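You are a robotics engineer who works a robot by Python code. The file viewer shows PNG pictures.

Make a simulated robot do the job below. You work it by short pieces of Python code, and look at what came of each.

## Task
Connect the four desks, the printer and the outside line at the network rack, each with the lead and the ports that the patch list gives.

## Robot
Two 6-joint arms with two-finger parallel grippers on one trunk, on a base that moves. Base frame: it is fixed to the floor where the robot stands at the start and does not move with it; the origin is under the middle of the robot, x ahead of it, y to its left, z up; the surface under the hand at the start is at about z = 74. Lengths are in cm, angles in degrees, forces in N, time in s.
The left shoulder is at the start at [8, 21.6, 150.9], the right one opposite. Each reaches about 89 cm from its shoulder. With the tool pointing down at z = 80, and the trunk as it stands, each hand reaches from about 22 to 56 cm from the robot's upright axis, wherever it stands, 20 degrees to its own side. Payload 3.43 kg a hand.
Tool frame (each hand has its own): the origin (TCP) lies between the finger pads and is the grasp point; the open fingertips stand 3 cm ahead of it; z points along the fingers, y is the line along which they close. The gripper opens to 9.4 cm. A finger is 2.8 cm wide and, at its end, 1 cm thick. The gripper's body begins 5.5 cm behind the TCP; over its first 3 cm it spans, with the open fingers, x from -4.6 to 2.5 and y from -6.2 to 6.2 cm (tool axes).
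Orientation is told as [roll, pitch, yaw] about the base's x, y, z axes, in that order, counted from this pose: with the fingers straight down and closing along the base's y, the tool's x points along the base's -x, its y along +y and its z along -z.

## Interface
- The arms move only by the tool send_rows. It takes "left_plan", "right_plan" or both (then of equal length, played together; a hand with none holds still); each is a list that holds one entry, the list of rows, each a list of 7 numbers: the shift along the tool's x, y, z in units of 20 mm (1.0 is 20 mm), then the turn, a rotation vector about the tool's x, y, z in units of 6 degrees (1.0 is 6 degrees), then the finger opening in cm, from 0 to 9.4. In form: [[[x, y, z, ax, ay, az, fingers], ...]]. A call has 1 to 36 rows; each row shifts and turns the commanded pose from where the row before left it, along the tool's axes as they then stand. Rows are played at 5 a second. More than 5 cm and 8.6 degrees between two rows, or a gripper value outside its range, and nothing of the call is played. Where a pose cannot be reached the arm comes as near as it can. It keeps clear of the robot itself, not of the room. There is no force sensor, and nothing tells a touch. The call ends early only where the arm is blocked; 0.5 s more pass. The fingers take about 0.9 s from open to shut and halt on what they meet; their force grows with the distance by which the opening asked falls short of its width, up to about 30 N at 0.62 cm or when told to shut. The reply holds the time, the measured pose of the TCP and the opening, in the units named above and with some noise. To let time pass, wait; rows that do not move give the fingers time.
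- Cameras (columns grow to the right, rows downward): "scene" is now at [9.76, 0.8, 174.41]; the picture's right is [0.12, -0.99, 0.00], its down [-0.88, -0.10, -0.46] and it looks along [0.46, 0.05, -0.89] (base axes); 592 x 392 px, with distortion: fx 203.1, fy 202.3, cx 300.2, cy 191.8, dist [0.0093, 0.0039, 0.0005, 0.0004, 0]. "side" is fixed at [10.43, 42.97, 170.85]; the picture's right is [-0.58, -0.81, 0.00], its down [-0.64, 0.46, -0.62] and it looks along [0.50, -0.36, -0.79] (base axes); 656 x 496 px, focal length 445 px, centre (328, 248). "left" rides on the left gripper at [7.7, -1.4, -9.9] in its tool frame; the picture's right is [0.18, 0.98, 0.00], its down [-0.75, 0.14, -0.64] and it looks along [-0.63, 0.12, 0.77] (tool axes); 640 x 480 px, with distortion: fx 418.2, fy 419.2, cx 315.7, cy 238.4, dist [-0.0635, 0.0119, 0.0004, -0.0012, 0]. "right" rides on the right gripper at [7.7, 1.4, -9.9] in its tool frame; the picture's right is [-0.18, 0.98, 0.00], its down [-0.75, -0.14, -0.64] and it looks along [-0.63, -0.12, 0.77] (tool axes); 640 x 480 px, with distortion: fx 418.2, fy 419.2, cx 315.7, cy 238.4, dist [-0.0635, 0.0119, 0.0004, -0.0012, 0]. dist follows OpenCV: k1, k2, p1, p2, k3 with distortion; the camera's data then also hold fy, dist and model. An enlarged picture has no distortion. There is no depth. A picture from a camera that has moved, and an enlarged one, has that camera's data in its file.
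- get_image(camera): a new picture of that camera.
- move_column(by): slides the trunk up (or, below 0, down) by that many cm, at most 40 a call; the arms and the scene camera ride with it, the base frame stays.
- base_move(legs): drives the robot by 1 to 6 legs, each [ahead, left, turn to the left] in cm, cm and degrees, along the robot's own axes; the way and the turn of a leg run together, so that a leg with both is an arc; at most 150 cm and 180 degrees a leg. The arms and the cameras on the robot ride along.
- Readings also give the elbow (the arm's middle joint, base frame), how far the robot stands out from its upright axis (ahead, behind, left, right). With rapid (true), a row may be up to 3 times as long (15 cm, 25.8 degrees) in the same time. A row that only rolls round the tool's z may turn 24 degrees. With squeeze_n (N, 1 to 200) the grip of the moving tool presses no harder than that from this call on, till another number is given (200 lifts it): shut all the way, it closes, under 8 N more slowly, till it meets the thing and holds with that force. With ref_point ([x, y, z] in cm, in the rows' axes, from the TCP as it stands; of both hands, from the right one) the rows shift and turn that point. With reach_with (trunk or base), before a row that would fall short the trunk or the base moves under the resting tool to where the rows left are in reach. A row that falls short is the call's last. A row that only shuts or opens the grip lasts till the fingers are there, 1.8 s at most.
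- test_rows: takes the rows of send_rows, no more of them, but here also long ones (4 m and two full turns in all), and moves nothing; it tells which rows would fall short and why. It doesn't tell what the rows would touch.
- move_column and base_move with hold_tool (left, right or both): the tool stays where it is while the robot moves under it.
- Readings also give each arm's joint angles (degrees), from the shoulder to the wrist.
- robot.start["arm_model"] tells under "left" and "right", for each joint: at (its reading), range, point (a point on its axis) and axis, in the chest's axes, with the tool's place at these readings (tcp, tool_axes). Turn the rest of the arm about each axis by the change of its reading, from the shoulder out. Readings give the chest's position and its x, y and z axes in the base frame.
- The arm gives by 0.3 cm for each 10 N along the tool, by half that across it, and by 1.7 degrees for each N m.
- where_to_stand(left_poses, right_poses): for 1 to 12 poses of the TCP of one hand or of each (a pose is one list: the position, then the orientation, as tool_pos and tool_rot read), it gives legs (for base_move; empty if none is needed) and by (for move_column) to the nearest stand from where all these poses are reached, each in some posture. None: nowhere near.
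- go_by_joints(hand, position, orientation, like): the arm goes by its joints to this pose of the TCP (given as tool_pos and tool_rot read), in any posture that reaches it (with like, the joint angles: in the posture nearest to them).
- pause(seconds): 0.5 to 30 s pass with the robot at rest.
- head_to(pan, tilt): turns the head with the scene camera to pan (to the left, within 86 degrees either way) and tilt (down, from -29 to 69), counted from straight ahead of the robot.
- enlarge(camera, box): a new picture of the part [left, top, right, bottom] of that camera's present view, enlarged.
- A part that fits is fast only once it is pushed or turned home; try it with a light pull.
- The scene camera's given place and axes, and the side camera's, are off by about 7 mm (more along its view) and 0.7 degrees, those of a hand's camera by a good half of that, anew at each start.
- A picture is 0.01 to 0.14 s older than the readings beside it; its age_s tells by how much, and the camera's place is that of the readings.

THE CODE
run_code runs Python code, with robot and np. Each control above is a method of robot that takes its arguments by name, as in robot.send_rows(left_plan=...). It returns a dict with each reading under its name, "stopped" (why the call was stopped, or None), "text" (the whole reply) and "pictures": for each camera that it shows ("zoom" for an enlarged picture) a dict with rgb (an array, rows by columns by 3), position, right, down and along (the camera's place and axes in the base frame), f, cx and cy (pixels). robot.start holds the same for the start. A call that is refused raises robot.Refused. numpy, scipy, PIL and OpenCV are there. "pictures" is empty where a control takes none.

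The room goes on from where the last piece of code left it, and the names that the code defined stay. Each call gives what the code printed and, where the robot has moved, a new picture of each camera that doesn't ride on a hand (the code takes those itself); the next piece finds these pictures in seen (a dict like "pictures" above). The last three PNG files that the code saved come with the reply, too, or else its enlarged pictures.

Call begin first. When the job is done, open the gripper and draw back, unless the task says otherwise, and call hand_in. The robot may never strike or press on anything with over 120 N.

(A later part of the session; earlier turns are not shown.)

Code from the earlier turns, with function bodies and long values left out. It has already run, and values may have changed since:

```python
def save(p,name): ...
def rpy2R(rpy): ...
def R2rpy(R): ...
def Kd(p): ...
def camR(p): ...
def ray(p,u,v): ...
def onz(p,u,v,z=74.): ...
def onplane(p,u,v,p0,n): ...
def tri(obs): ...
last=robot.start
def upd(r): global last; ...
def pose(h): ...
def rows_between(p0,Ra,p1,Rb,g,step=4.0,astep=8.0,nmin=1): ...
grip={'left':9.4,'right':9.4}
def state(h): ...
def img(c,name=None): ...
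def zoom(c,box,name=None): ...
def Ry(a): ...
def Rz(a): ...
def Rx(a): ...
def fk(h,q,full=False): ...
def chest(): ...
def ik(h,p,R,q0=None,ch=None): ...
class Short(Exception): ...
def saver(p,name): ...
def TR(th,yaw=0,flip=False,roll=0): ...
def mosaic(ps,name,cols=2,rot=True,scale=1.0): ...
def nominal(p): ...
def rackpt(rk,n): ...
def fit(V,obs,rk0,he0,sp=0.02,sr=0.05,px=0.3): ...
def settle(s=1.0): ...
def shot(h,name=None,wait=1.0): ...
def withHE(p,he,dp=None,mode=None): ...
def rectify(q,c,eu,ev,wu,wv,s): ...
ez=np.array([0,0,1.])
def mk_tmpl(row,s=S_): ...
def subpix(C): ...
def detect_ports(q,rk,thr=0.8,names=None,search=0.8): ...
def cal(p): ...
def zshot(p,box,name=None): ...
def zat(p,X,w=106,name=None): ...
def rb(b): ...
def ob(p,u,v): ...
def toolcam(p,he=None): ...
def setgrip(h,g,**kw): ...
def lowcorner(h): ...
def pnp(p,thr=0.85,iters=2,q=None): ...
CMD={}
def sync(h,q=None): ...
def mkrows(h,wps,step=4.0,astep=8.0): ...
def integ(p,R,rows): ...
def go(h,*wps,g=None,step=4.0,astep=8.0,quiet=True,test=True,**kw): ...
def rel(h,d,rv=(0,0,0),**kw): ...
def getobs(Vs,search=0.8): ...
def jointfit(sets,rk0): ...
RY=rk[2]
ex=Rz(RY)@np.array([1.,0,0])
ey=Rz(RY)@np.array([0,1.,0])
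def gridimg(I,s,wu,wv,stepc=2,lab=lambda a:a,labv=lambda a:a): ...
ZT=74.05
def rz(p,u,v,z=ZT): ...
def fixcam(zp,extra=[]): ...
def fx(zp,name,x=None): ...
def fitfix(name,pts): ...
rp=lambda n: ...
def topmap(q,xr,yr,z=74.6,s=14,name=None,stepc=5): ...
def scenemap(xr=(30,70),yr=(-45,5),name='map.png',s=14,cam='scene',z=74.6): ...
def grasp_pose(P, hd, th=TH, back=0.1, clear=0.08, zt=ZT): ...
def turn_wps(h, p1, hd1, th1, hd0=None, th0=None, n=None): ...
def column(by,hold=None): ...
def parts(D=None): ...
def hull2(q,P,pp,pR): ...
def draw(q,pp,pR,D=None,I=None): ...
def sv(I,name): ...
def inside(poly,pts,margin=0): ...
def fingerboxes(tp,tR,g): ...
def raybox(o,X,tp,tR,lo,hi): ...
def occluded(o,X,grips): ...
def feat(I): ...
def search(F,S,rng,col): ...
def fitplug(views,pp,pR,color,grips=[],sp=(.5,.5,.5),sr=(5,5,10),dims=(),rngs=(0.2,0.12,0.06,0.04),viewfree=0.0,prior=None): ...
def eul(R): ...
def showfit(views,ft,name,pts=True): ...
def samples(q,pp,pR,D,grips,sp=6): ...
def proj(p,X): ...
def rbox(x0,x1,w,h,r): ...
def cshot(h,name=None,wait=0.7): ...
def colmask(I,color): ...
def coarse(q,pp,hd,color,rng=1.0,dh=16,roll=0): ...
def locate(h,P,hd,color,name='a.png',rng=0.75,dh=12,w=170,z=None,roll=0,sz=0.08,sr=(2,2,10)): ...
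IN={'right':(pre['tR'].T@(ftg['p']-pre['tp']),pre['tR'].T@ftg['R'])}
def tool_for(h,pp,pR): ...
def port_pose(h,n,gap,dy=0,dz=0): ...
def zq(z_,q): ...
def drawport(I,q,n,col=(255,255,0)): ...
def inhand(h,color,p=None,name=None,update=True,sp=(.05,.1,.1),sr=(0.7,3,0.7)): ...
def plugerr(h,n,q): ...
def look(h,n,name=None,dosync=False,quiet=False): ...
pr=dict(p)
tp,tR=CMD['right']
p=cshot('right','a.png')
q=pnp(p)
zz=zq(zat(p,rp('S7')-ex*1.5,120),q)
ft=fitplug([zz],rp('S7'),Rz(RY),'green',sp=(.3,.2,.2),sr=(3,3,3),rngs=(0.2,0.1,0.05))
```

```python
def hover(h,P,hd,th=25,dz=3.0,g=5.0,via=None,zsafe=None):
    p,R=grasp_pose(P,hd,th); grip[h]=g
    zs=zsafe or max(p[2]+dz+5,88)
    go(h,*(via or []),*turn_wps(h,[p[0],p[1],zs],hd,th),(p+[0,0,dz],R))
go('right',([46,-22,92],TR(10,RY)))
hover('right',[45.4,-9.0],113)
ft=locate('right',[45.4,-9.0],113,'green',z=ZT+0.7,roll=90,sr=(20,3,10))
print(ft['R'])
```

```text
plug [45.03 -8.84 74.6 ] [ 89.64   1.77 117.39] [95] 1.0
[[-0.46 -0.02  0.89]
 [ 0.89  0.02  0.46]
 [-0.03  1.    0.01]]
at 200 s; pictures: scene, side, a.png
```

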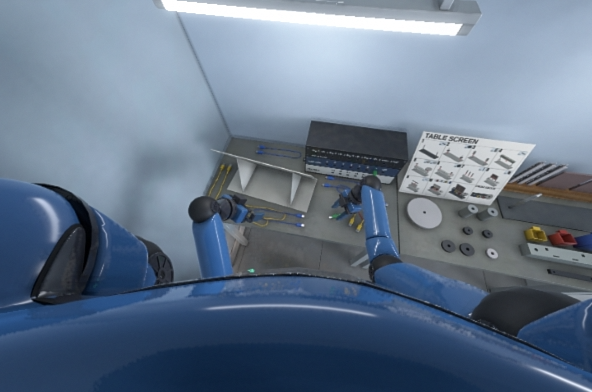

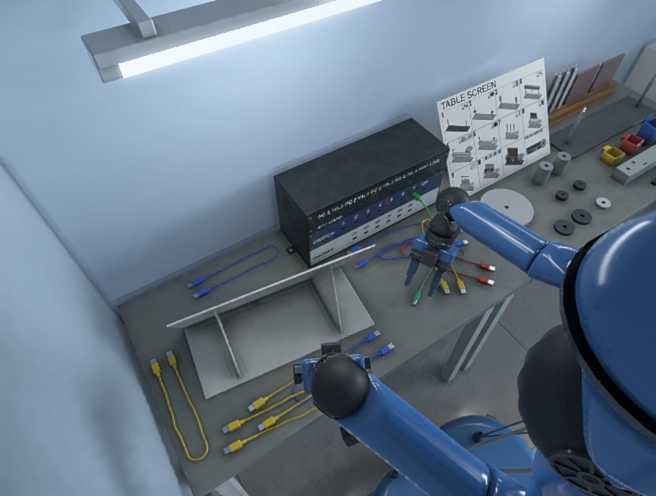

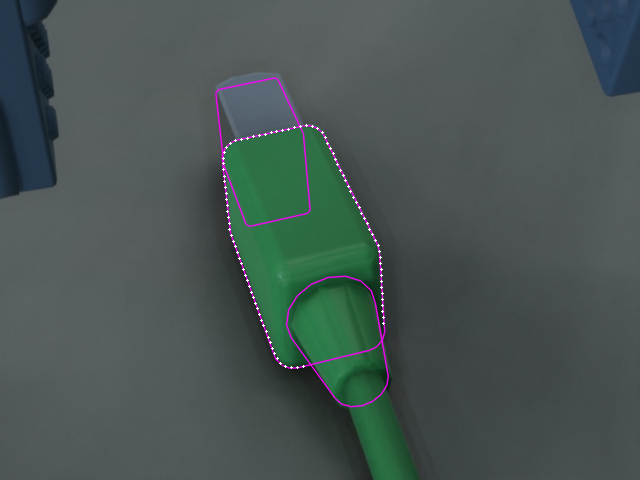

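```python
def tip_over(h,P,hd,side,g=5.0,zt=None,th=0):
    # side=+1: push towards the plug's left
    zt=P[2]-0.7 if zt is None else zt
    f=Rz(hd)@np.array([1.,0,0]); l=Rz(hd)@np.array([0,1.,0])*side; R=TR(th,hd)
    c=np.array([P[0],P[1],zt])-f*1.2
    def at(y,z): return (c+l*(g/2-0.6+y)+ez*z-R[:,2]*3.0,R)
    go(h,at(-0.6,3.0),at(-0.6,0.8),at(-0.1,0.8),g=g,step=1.5)
    go(h,at(0.05,0.85),at(0.26,1.15),at(0.59,1.38),at(0.95,1.48),at(1.35,1.48),at(1.7,1.45),step=0.2)
    go(h,at(1.7,4.0),step=1.5)
tip_over('right',ft['p'],117.4,+1)
P=ft['p']+Rz(117.4)@np.array([0,1.3,0])
p,R=grasp_pose(P,117); go('right',(p+[0,0,3],R))
ft=locate('right',P,117,'green',sr=(30,3,10),rng=1.0)
```

```text
plug [43.79 -9.67 74.44] [ -0.76   1.03 123.27] [101] 0.99
at 208 s; pictures: scene, side, a.png
```

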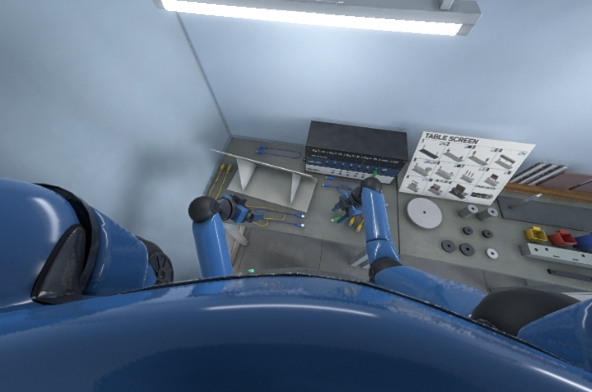

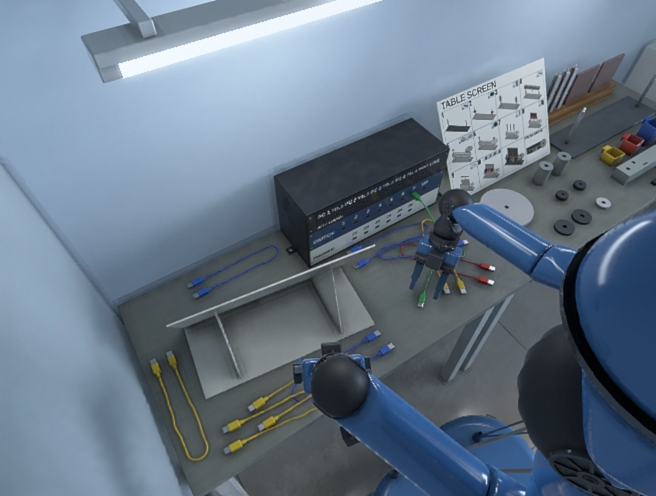

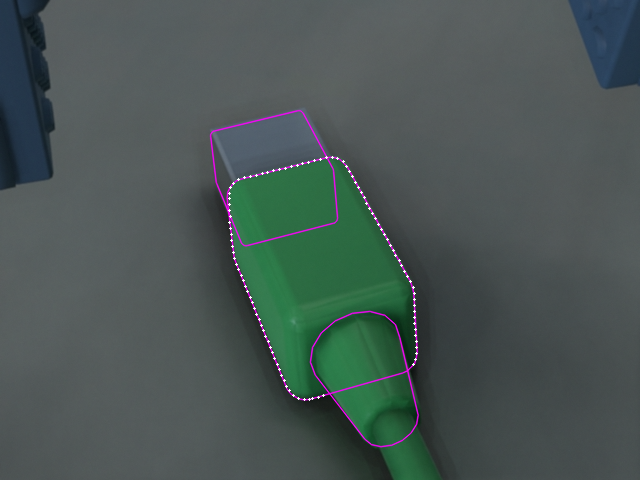

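```python
def pick(h,ft,color,th=25,g=3.0,back=0.2,clear=0.1,name='b.png',lift=2.5):
    hd=eul(ft['R'])[2]
    p,R=grasp_pose(ft['p'],hd,th,zt=ft['p'][2]-0.6,back=back,clear=clear)
    go(h,(p+[0,0,2.0],R),g=g,step=1.5); setgrip(h,g)
    go(h,(p,R),step=0.8)
    pre=cshot(h); zp=cal(zat(pre,ft['p']-ft['R'][:,0],130))
    f2=fitplug([zp],ft['p'],ft['R'],color,grips=[(pre['tp'],pre['tR'],g)],sp=(.2,.2,.1),sr=(2,2,3),rngs=(0.2,0.1,0.05))
    ip,iR=pre['tR'].T@(f2['p']-pre['tp']),pre['tR'].T@f2['R']
    e=eul(TR(th,0)@iR); print('pre-grasp',ip,e,f2['n'],round(f2['inl'],2))
    # closing centres and squares the plug
    ip[1]=0.03 if h=='right' else 0.0; IN[h]=(ip,TR(th,0).T@Ry(e[1]*0.5))
    w=setgrip(h,0.0); rel(h,[0,0,lift],step=1.0); print('width',w,last[h+'_grip_width'])
    inhand(h,color,name=name)
def approach(h,n,color,name='a.png',far=4.0,step=2.0):
    go(h,port_pose(h,n,far),port_pose(h,n,1.3),step=step)
    inhand(h,color)
    look(h,n,dosync=True)
    go(h,port_pose(h,n,0.6),test=False); look(h,n,dosync='p')
    go(h,port_pose(h,n,0.3),test=False); return look(h,n,name)
def push(h,n,color,maxdep=2.0):
    go(h,port_pose(h,n,-0.55),step=0.25,test=False); q,e=look(h,n)
    if e[0][0]<0.25:
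        print('NOT ENTERED'); go(h,port_pose(h,n,0.4),test=False); return False
    for dep in np.arange(1.2,maxdep+.01,0.2):
        go(h,port_pose(h,n,-dep),step=0.25,test=False,quiet=None); q,e=look(h,n,quiet=True); print(' cmd',round(dep,2),'tip',e[0])
        if e[0][0]>1.1: break
    else:
        print('NO CLICK'); go(h,port_pose(h,n,-0.9),test=False); inhand(h,color,update=False); return False
    d0=e[0][0]
    go(h,port_pose(h,n,-(d0-0.3)),step=0.3,test=False); q,e=look(h,n,quiet=True); print(' pull test tip',e[0],'deflection',(q['tp2']-CMD[h][0])@ex)
    inhand(h,color,update=False)
    go(h,port_pose(h,n,-d0),test=False)
    return e[0][0]>d0-0.08
def release(h,n,color,name='a.png',g=2.5,back=4,up=5):
    setgrip(h,g); tp,tR=CMD[h]
    go(h,(tp-ex*0.8+ez*0.6,None),(tp-ex*back+ez*up,None),step=1.5)
    setgrip(h,6); return seated(h,n,color,name)
def seated(h,n,color,name=None,p=None):
    p=p or cshot(h); q=pnp(p) or cal(p); zz=zq(zat(p,rp(n)-ex*1.2,130),q)
    ft=fitplug([zz],rp(n)+ex*0.1,Rz(RY),color,grips=[(p['tp'],p['tR'],grip[h])],sp=(.4,.1,.03),sr=(2,2,2),rngs=(0.25,0.1,0.05))
    print('seated',n,Rz(-RY)@(ft['p']-rp(n)),eul(Rz(-RY)@ft['R']),ft['n'])
    if name: sv(np.hstack([draw(zz,ft['p'],ft['R']),np.asarray(p['rgb'])]),name)
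_go=go
def go(h,*wps,quiet=True,**kw):
    if quiet is None:
        import io,contextlib
        buf=io.StringIO()
        try:
            with contextlib.redirect_stdout(buf): return _go(h,*wps,quiet=True,**kw)
        except Exception: print(buf.getvalue()); raise
    return _go(h,*wps,quiet=quiet,**kw)
pick('right',ft,'green')
go('right',(CMD['right'][0]+[2,-3,9],None))
go('right',*turn_wps('right',[52,-24,95],RY,25),step=2.0)
approach('right','PRINT','green');
```

```text
pre-grasp [-1.31 -0.04  3.82] [-0.06  0.33 -0.07] [131] 0.99
width 1.26 1.26
inhand [-1.33  0.05  3.79] [-0.08  0.67  0.46] moved [0.   0.02 0.03] [41] 0.95
inhand [-1.34  0.04  3.78] [-0.16 -0.28  0.22] moved [ 0.01 -0.01  0.02] [45] 0.96
tip [-1.21 -0.07  0.04] [ 0.08 -0.74 -0.11] true-cmd [ 0.09 -0.07  0.01] n 6 0.01
tip [-0.55  0.03  0.03] [-0.01 -0.23 -0.1 ] true-cmd [0.04 0.03 0.01] n 6 0.01
tip [-0.35  0.06  0.  ] [-0.   -0.24 -0.09] true-cmd [-0.06  0.07 -0.01] n 6 0.01
at 225 s; pictures: scene, side, b.png, a.png
```

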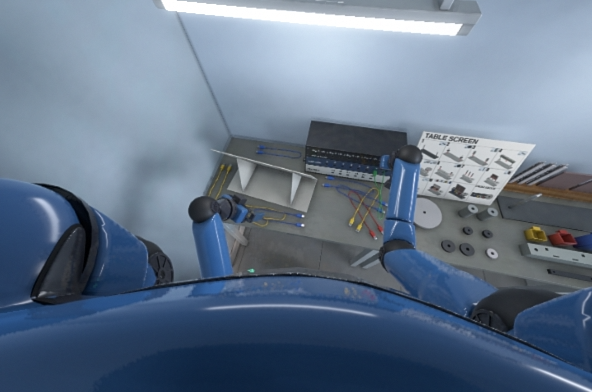

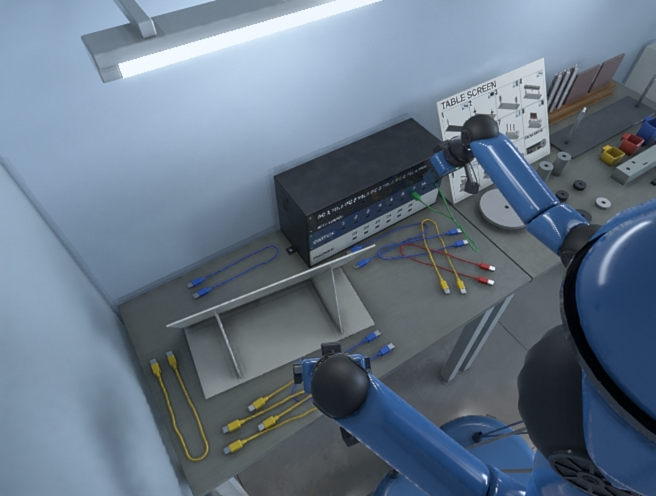

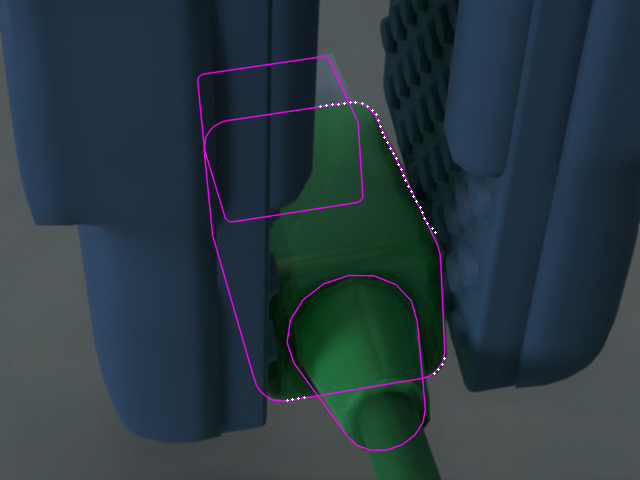

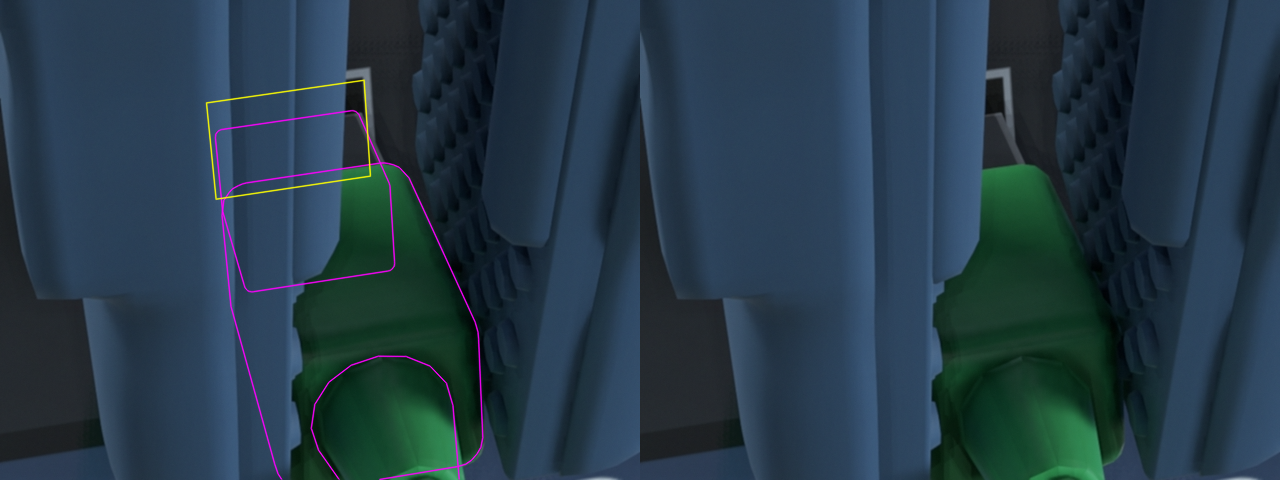

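```python
rel('right',-0.04*ey)
CMD['right']=(CMD['right'][0]+0.04*ey,CMD['right'][1])
ok=push('right','PRINT','green'); print(ok)
if ok:
    release('right','PRINT','green')
    go('right',([50,-38,98],TR(20,RY))); scenemap()
```

```text
tip [ 0.35 -0.01  0.02] [ 0.06  0.12 -0.02] true-cmd [-0.19 -0.    0.03] n 6 0.02
 cmd 1.2 tip [ 0.74 -0.01  0.01]
 cmd 1.4 tip [ 0.86 -0.01  0.01]
 cmd 1.6 tip [ 1.16 -0.    0.01]
 pull test tip [ 1.16 -0.    0.01] deflection 0.28194133903708024
inhand [-1.34  0.04  3.78] [-0.07 -0.37  0.44] moved [-0.    0.01 -0.01] [41] 0.9
True
seated PRINT [-0.05  0.01  0.04] [ 2.23 -0.53  0.56] [100]
at 239 s; pictures: scene, side, a.png, map.png
```

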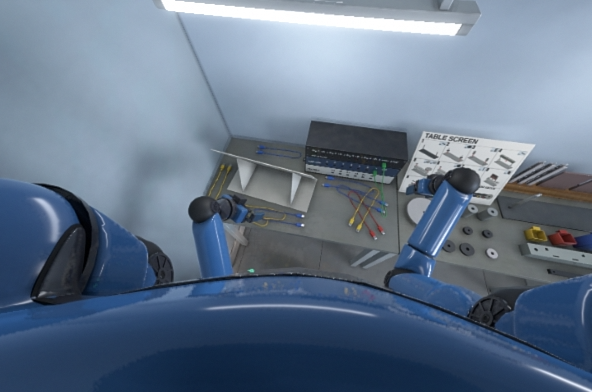

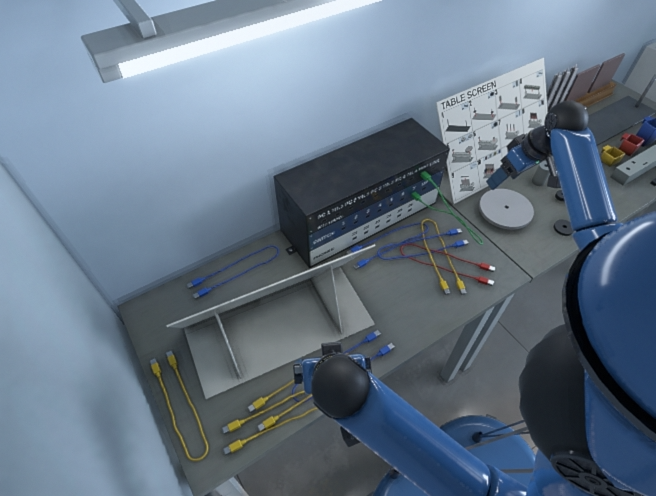

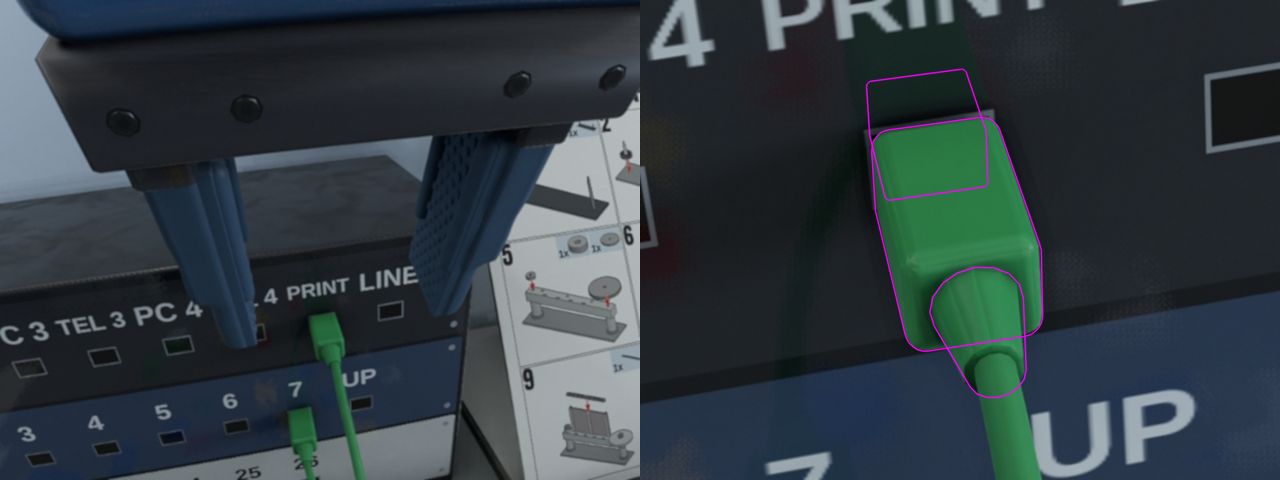

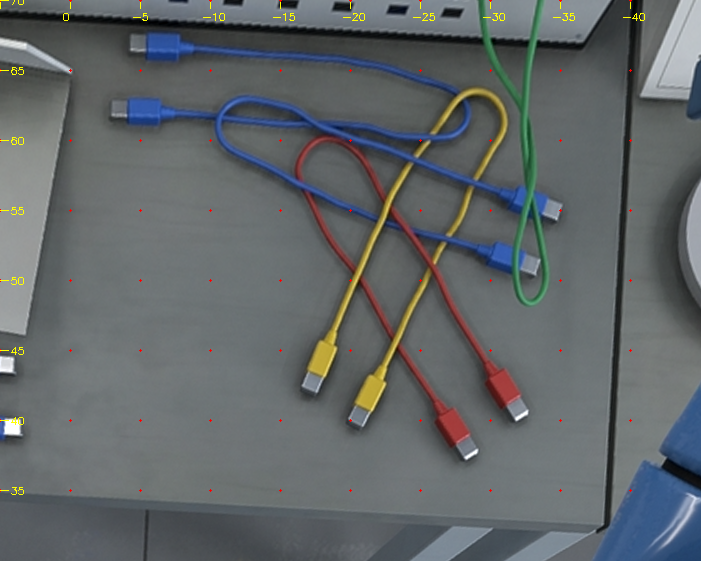

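```python
go('right',([56,-25,102],TR(25,-40)),([62.5,-20,99],TR(25,-75)),g=9.4,quiet=False)
p=cshot('right','a.png'); q=pnp(p,thr=0.7); print(q and (q['dx'],q['n'],q['rms']))
q=q or cal(p)
ims=[]
for n in('S7','PRINT'):
    zz=zq(zat(p,rp(n)-ex*1.2,110),dict(q,tp2=0,tR2=0))
    ft=fitplug([zz],rp(n)+ex*0.0,Rz(RY),'green',sp=(.4,.05,.05),sr=(2,2,2),rngs=(0.25,0.1,0.05))
    print(n,Rz(-RY)@(ft['p']-rp(n)),eul(Rz(-RY)@ft['R']),ft['n']); ims.append(np.asarray(zz['rgb']))
sv(np.hstack(ims),'b.png')
```

```text
right: [62.43, -20.04, 99.03] [-0.1, -25.1, -75.1] g=9.39 j=[-10.8, 30.8, 0.0, 76.8, -25.9, -104.3, 78.7] err [-0.07 -0.04  0.03] 0.2
None
S7 [ 0.14 -0.05 -0.04] [ 1.61 -0.    0.48] [106]
PRINT [ 0.03 -0.05 -0.01] [0.68 0.8  0.29] [110]
at 242 s; pictures: scene, side, a.png, b.png
```

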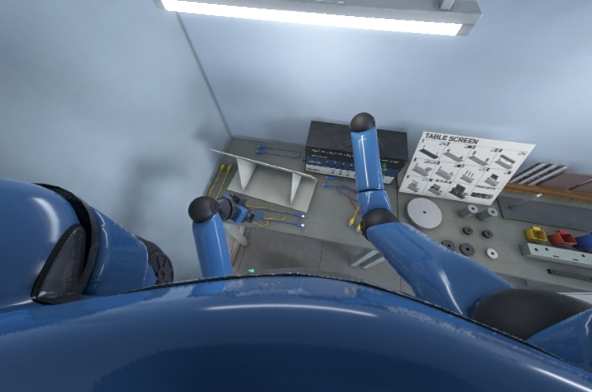

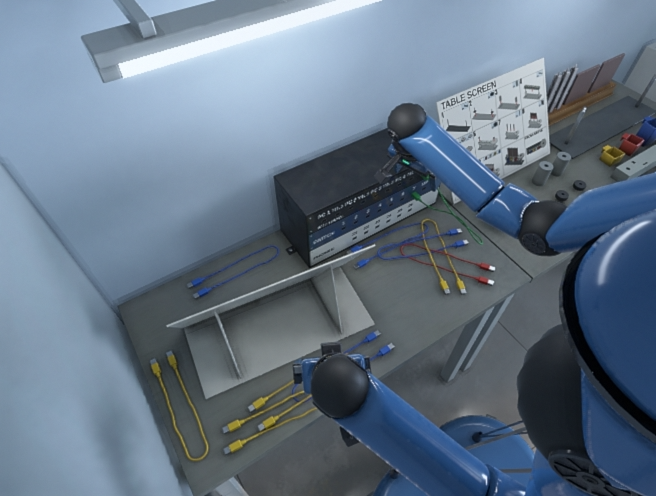

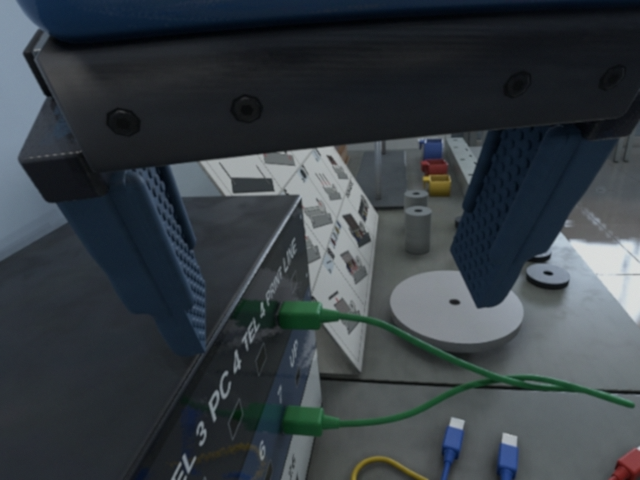

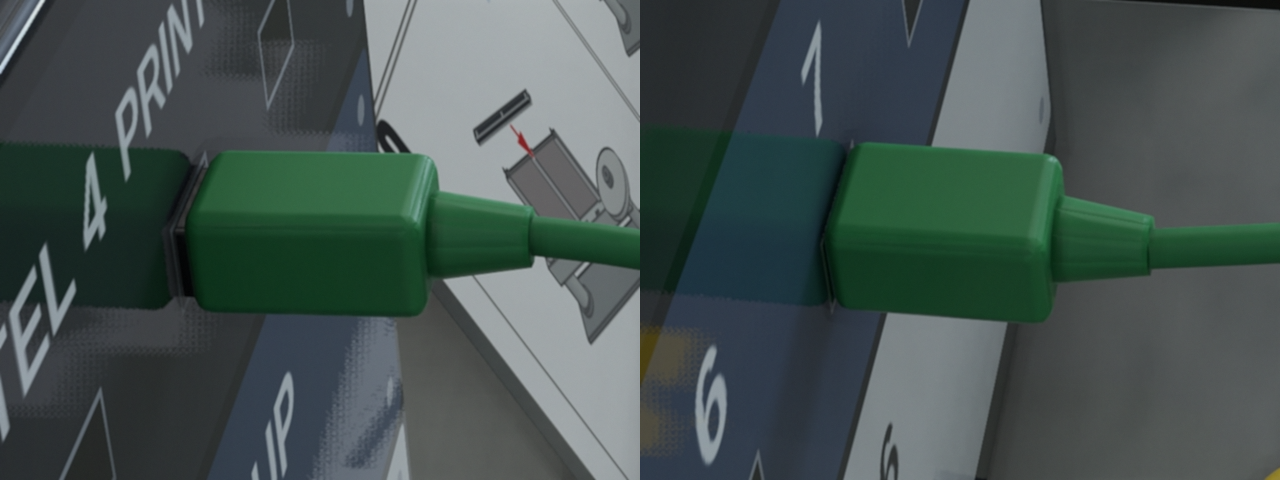

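```python
def regrasp_port(h,n,color,dep,th=25,g=2.8):
    Rt=TR(th,0); ip=np.array([-1.4,0.03 if h=='right' else 0,3.0])+Rt.T@np.array([0.3,0,-0.35]); IN[h]=(ip,Rt.T)
    p,R=port_pose(h,n,-dep); grip[h]=g
    go(h,(p-ex*4+ez*6,R),(p-ex*0.6+ez*1.8,R),step=2)
    look(h,n,dosync=True,quiet=True)
    go(h,(p-ex*0.1+ez*0.3,R),(p,R),step=0.7); look(h,n,dosync='p',quiet=True); go(h,(p,R))
    print('w',setgrip(h,0)); inhand(h,color); return look(h,n)
go('right',([58,-26,102],TR(25,-30)),([56,-28,100],TR(25,RY)))
regrasp_port('right','PRINT','green',1.15)
for dep in (1.5,1.7,1.85,2.0):
    go('right',port_pose('right','PRINT',-dep),step=0.25,test=False,quiet=None); q,e=look('right','PRINT',quiet=True); print(' cmd',dep,'tip',e[0])
inhand('right','green',update=False)
d0=e[0][0]
for dd in (0,0.3,0.5):
    go('right',port_pose('right','PRINT',-(d0-dd)),step=0.3,test=False,quiet=None); q,e=look('right','PRINT',quiet=True); print(' pull',dd,'tip',e[0])
go('right',port_pose('right','PRINT',-d0),test=False)
release('right','PRINT','green')
```

```text
w 1.3
inhand [-1.52  0.02  3.45] [ 0.1  -0.01 -0.09] moved [-0.   -0.01 -0.01] [18] 0.94
tip [1.16 0.   0.01] [ 0.25 -0.25 -0.18] true-cmd [ 0.    0.02 -0.  ] n 6 0.01
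 cmd 1.5 tip [1.17 0.   0.  ]
 cmd 1.7 tip [1.26 0.01 0.  ]
 cmd 1.85 tip [1.27 0.01 0.  ]
 cmd 2.0 tip [ 1.27  0.01 -0.  ]
inhand [-1.53  0.02  3.44] [ 0.1  -0.36 -0.03] moved [0.   0.   0.01] [18] 1.0
 pull 0 tip [1.27 0.01 0.  ]
 pull 0.3 tip [1.27 0.01 0.01]
 pull 0.5 tip [1.26 0.01 0.01]
seated PRINT [0.09 0.02 0.04] [ 1.63 -1.71  0.28] [101]
at 265 s; pictures: scene, side, a.png
```

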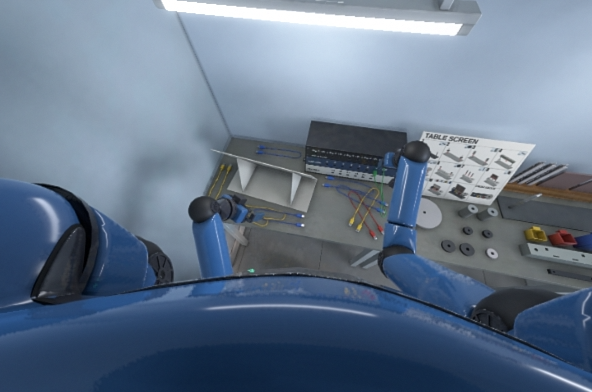

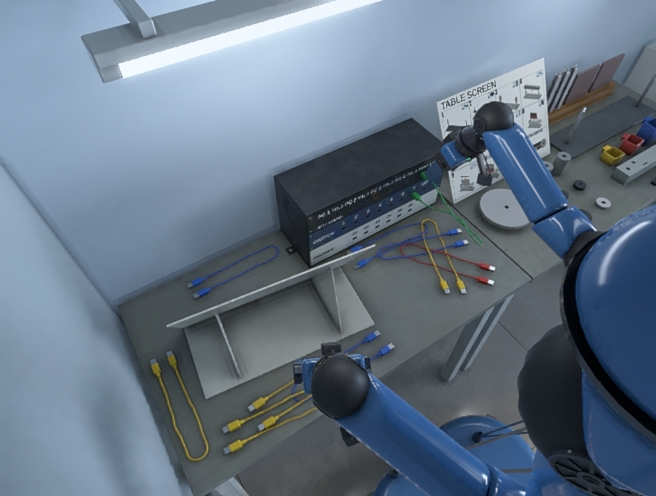

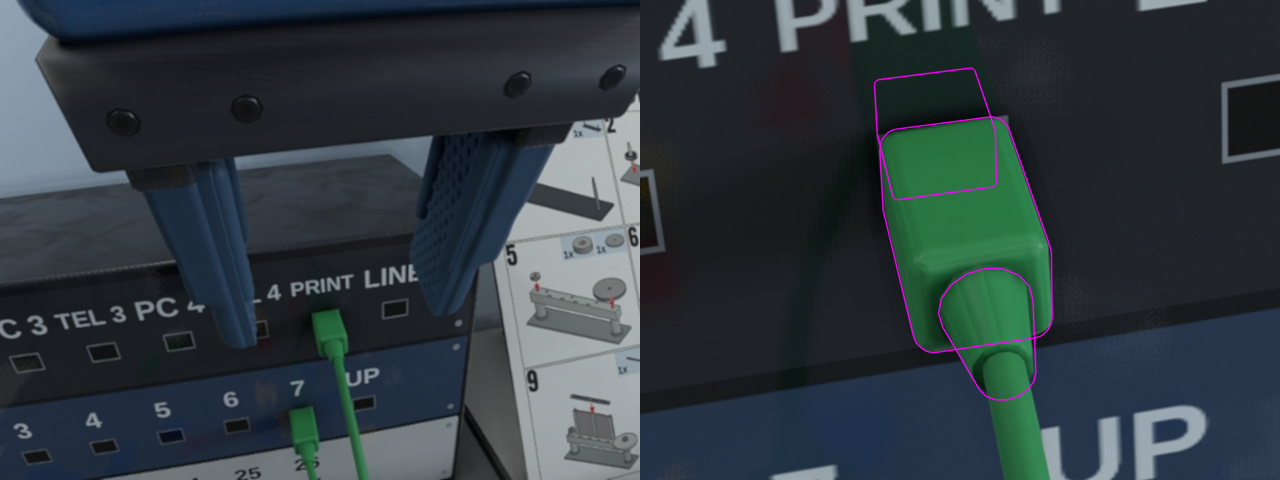

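```python
def push(h,n,color,maxdep=2.15):
    go(h,port_pose(h,n,-0.55),step=0.25,test=False); q,e=look(h,n)
    if e[0][0]<0.22:
        print('NOT ENTERED'); go(h,port_pose(h,n,0.4),test=False); return False
    prev=0
    for dep in (1.2,1.5,1.75,1.9,2.03,2.15):
        go(h,port_pose(h,n,-dep),step=0.25,test=False,quiet=None); q,e=look(h,n,quiet=True); print(' cmd',round(dep,2),'tip',e[0])
        if e[0][0]>1.1 and e[0][0]-prev<0.03: break
        if dep-e[0][0]>0.95: 
            print('STUCK'); go(h,port_pose(h,n,-e[0][0]),test=False); inhand(h,color,update=False); return False
        prev=e[0][0]
    else:
        print('NOT SATURATED'); go(h,port_pose(h,n,-e[0][0]),test=False); inhand(h,color,update=False); return False
    d0=e[0][0]
    go(h,port_pose(h,n,-(d0-0.25)),step=0.3,test=False,quiet=None); q,e=look(h,n,quiet=True); print(' pull test tip',e[0],'deflection',round((q['tp2']-CMD[h][0])@ex,2))
    inhand(h,color,update=False)
    go(h,port_pose(h,n,-d0),test=False)
    return e[0][0]>d0-0.04
def handmap(h,xr,yr,name='a.png',z=74.3,s=30,stepc=2):
    p=cshot(h); q0=cal(p); uv=proj(q0,[[x,y,z] for x in xr for y in yr])
    lo=np.maximum(uv.min(0),0); hi=np.minimum(uv.max(0),[640,480])
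    q=cal(zshot(p,[*lo,*hi])); topmap(q,xr,yr,z,s,name,stepc); return q
go('right',([54,-22,100],TR(10,20)),([56.5,-15.5,90],TR(0,62)),([57.3,-15,84],TR(0,62)),g=9.4,quiet=False)
handmap('right',(54,66),(-20,-6));
```

```text
right: [57.26, -14.84, 83.97] [-0.2, -0.2, 62.0] g=9.4 j=[-7.7, 24.0, 0.0, 64.2, 0.0, -87.9, -54.2] err [-0.04  0.16 -0.03] 0.3
at 269 s; pictures: scene, side, a.png
```

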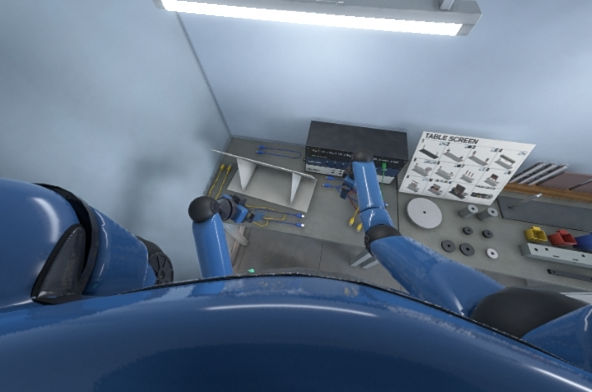

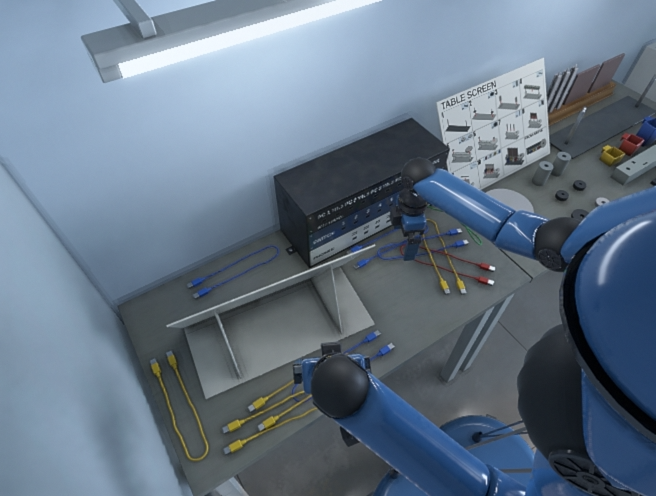

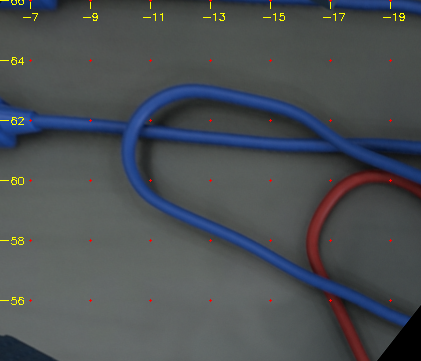

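```python
def pinch(h,xy,hd,g=2.0,z=77.15,th=0):
    R=TR(th,hd)
    go(h,([xy[0],xy[1],z+2.5],R),g=g); setgrip(h,g)
    go(h,([xy[0],xy[1],z],R),step=0.8,quiet=False)
    w=setgrip(h,0); print('width',w); return w
pinch('right',(58.3,-13),62)
go('right',([56,-10,79],None),([50,-6,80],TR(0,50)),step=0.8)
settle(); zoom('side',[320,180,530,340],'a.png');
```

```text
right: [58.45, -13.02, 77.2] [-0.2, -0.1, 61.8] g=2.0 j=[-9.8, 32.5, 0.0, 37.2, -0.1, -69.3, -52.0] err [ 0.15 -0.02  0.05] 0.3
width 0.3
at 277 s; pictures: scene, side, a.png
```

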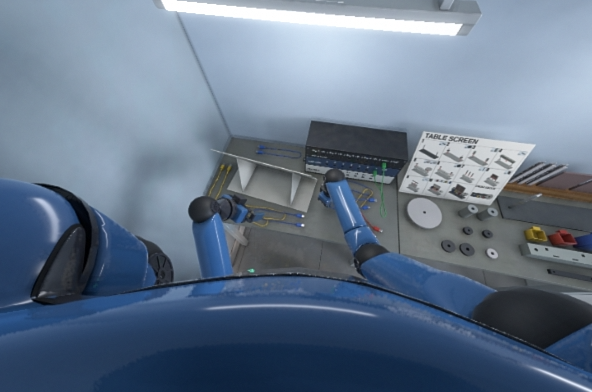

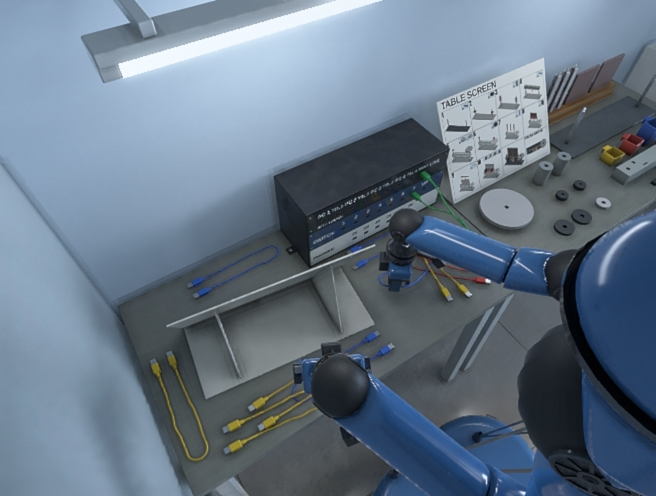

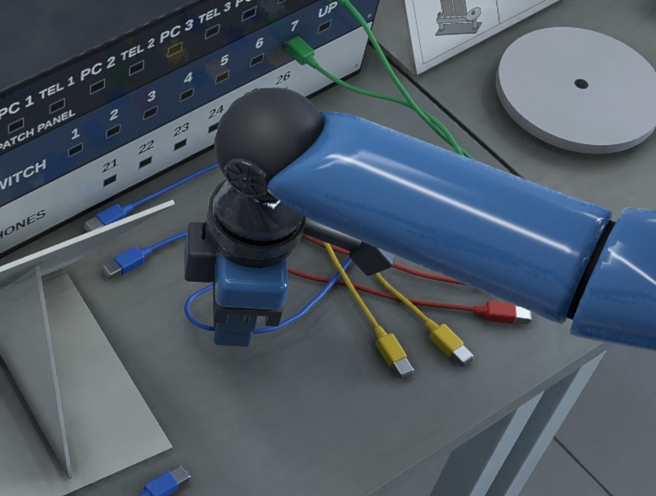

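```python
go('left',([34,12,93],TR(30,-58)))
p=cshot('left','a.png'); zat(p,[55,-18,75],200,'b.png');
```

```text
at 279 s; pictures: scene, side, a.png, b.png
```

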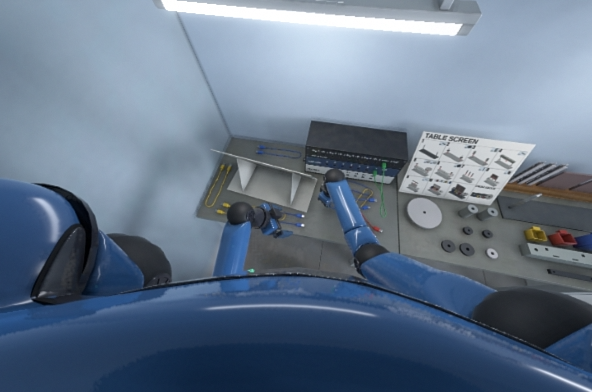

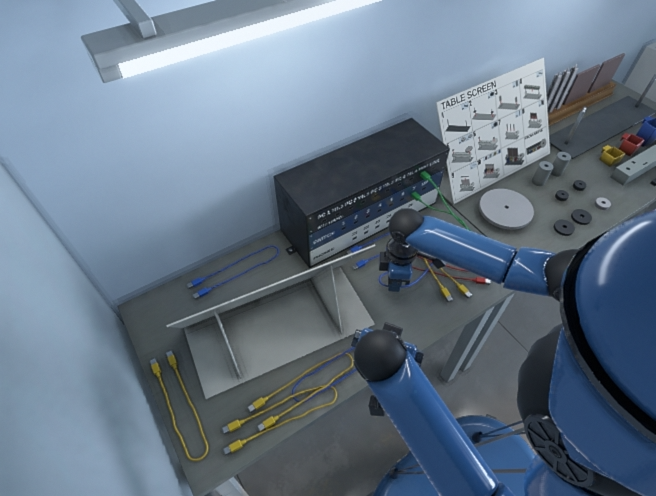

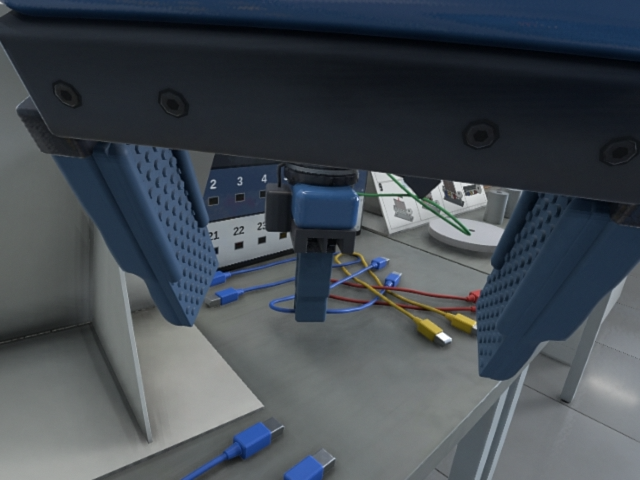

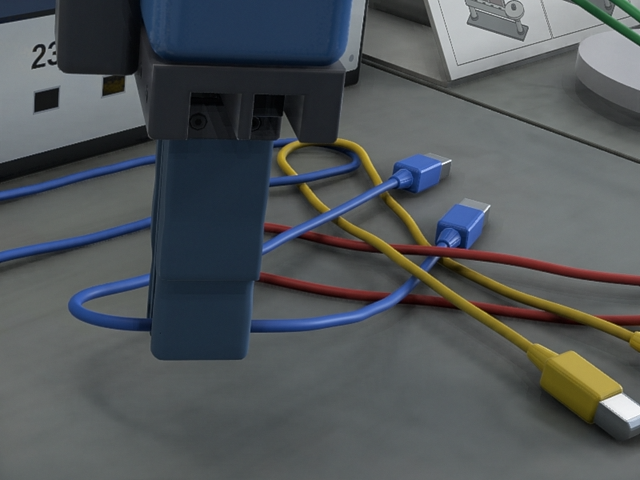

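```python
go('left',([34,20,95],TR(30,-58)))
go('right',([44,-2,79],TR(0,50)),step=0.8)
p=cshot('left'); zat(p,[52,-15,75],220,'a.png')
go('right',([39,0,82],TR(0,50)),step=0.8)
p=cshot('left'); zat(p,[50,-15,75],220,'b.png');
```

```text
at 286 s; pictures: scene, side, a.png, b.png
```

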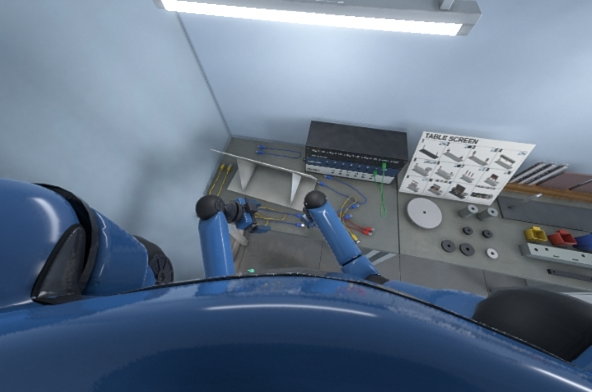

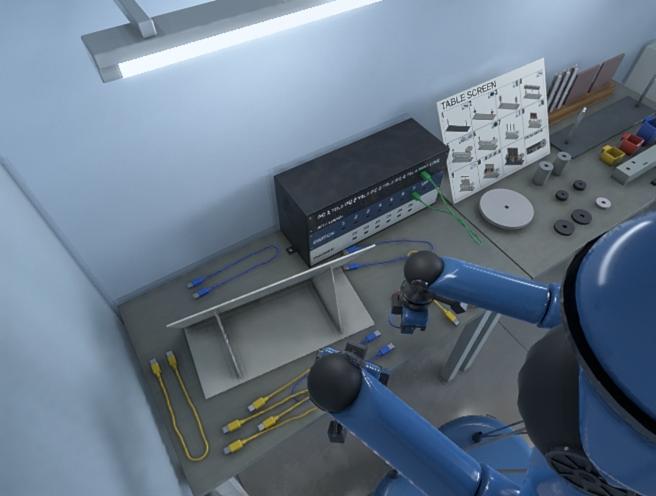

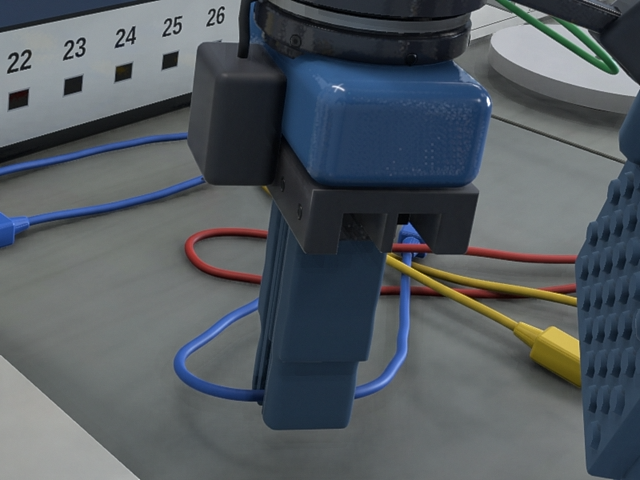

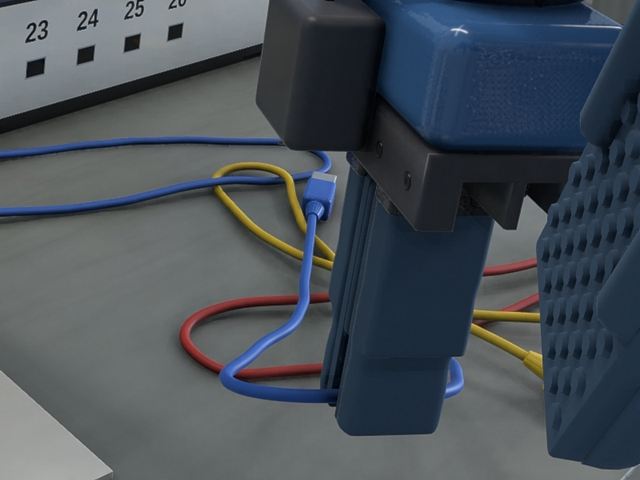

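```python
scenemap((28,70),(-40,8),name='a.png')
go('left',([29,12,92],TR(30,-62)))
p=cshot('left'); zat(p,[42,-18,75],260,'b.png');
```

```text
at 287 s; pictures: scene, side, a.png, b.png
```

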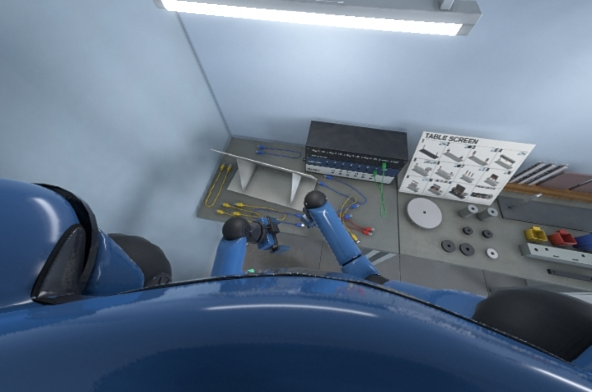

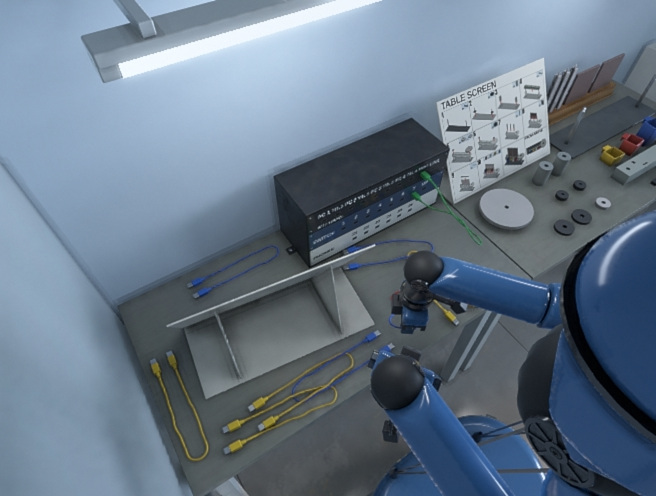

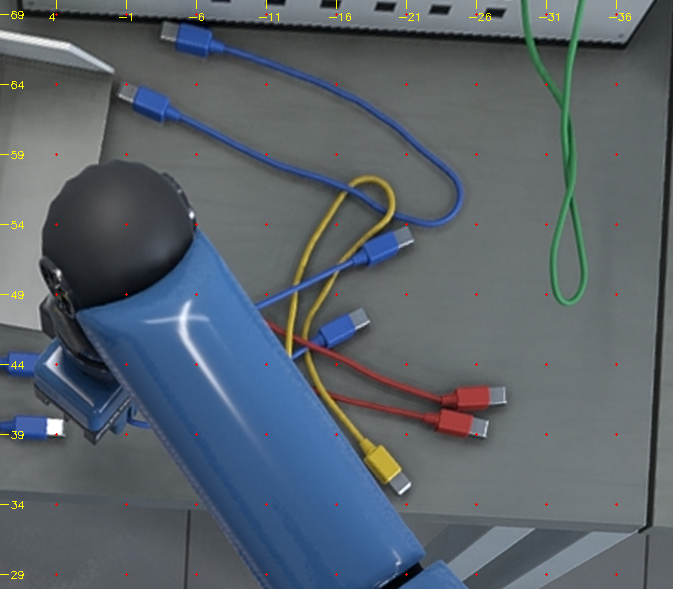

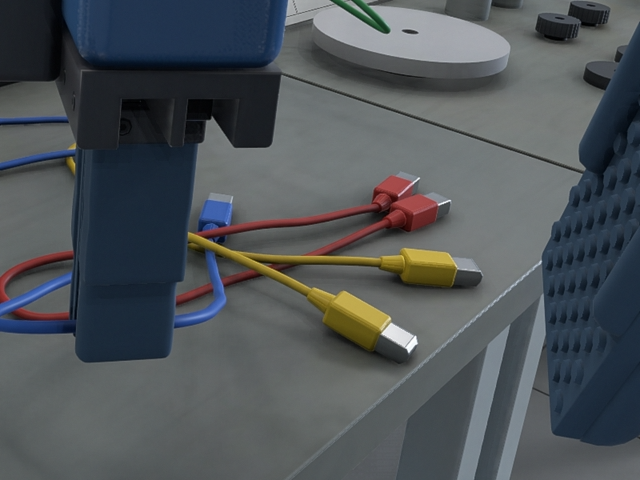

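```python
go('left',([32,24,96],TR(30,-40)))
go('right',([45,-1.5,80],TR(0,45)),([50,-3,77.5],TR(0,40)),step=0.8)
setgrip('right',2.0)
go('right',([50,-3,86],None),([44,-25,96],TR(10,20)),([40,-42,98],TR(15,0)))
settle()
zp=scenemap((30,70),(-36,8),name='a.png',s=18)
zoom('side',[340,220,490,335],'b.png');
```

```text
Traceback (most recent call last):
  File "code52", line 2, in <module>
    go('left',([32,24,96],TR(30,-40)))
    ~~^^^^^^^^^^^^^^^^^^^^^^^^^^^^^^^^
  File "code43", line 52, in go
    return _go(h,*wps,quiet=quiet,**kw)
  File "code21", line 24, in go
    if 'every row is in reach' not in t: raise Short(t)
                                         ^^^^^^^^^^^^^^
Short: left hand would fall short: row 3, 4 (row 3: the arm would meet the robot's body; short by 2.6 cm and 4.0 degrees; no clear posture reaches the last pose from here; it does with the base 0.0 cm ahead and 10.0 to the left; it does with the tool turned by [0.0, 14.0, -5.0] degrees about the base axes; with reach_with the robot looks for a place from which the rows are in reach)
at 287 s; pictures: scene, side
```

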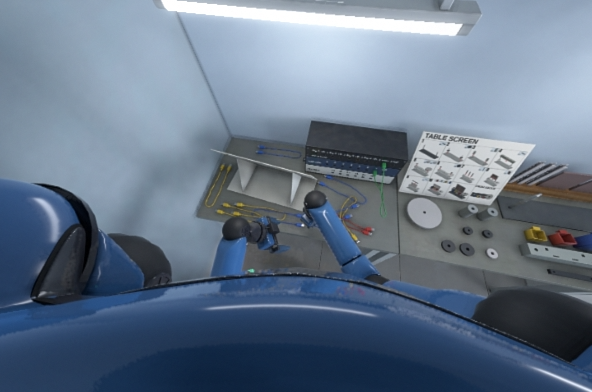

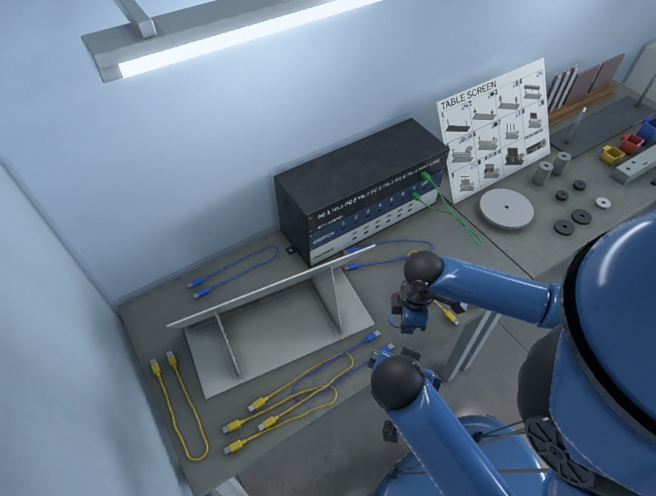

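```python
go('left',([38,22,95],TR(25,-40)),([40,30,98],TR(20,-10)))
go('right',([44,-2.5,80],TR(0,45)),([48,-4.5,77.5],TR(0,40)),step=0.8)
setgrip('right',2.0)
go('right',([47.5,-5.5,85],None),([44,-25,96],TR(10,20)),([40,-42,98],TR(15,0)))
settle()
zp=scenemap((30,70),(-36,8),name='a.png',s=18)
zoom('side',[340,220,490,335],'b.png');
```

```text
at 298 s; pictures: scene, side, a.png, b.png
```

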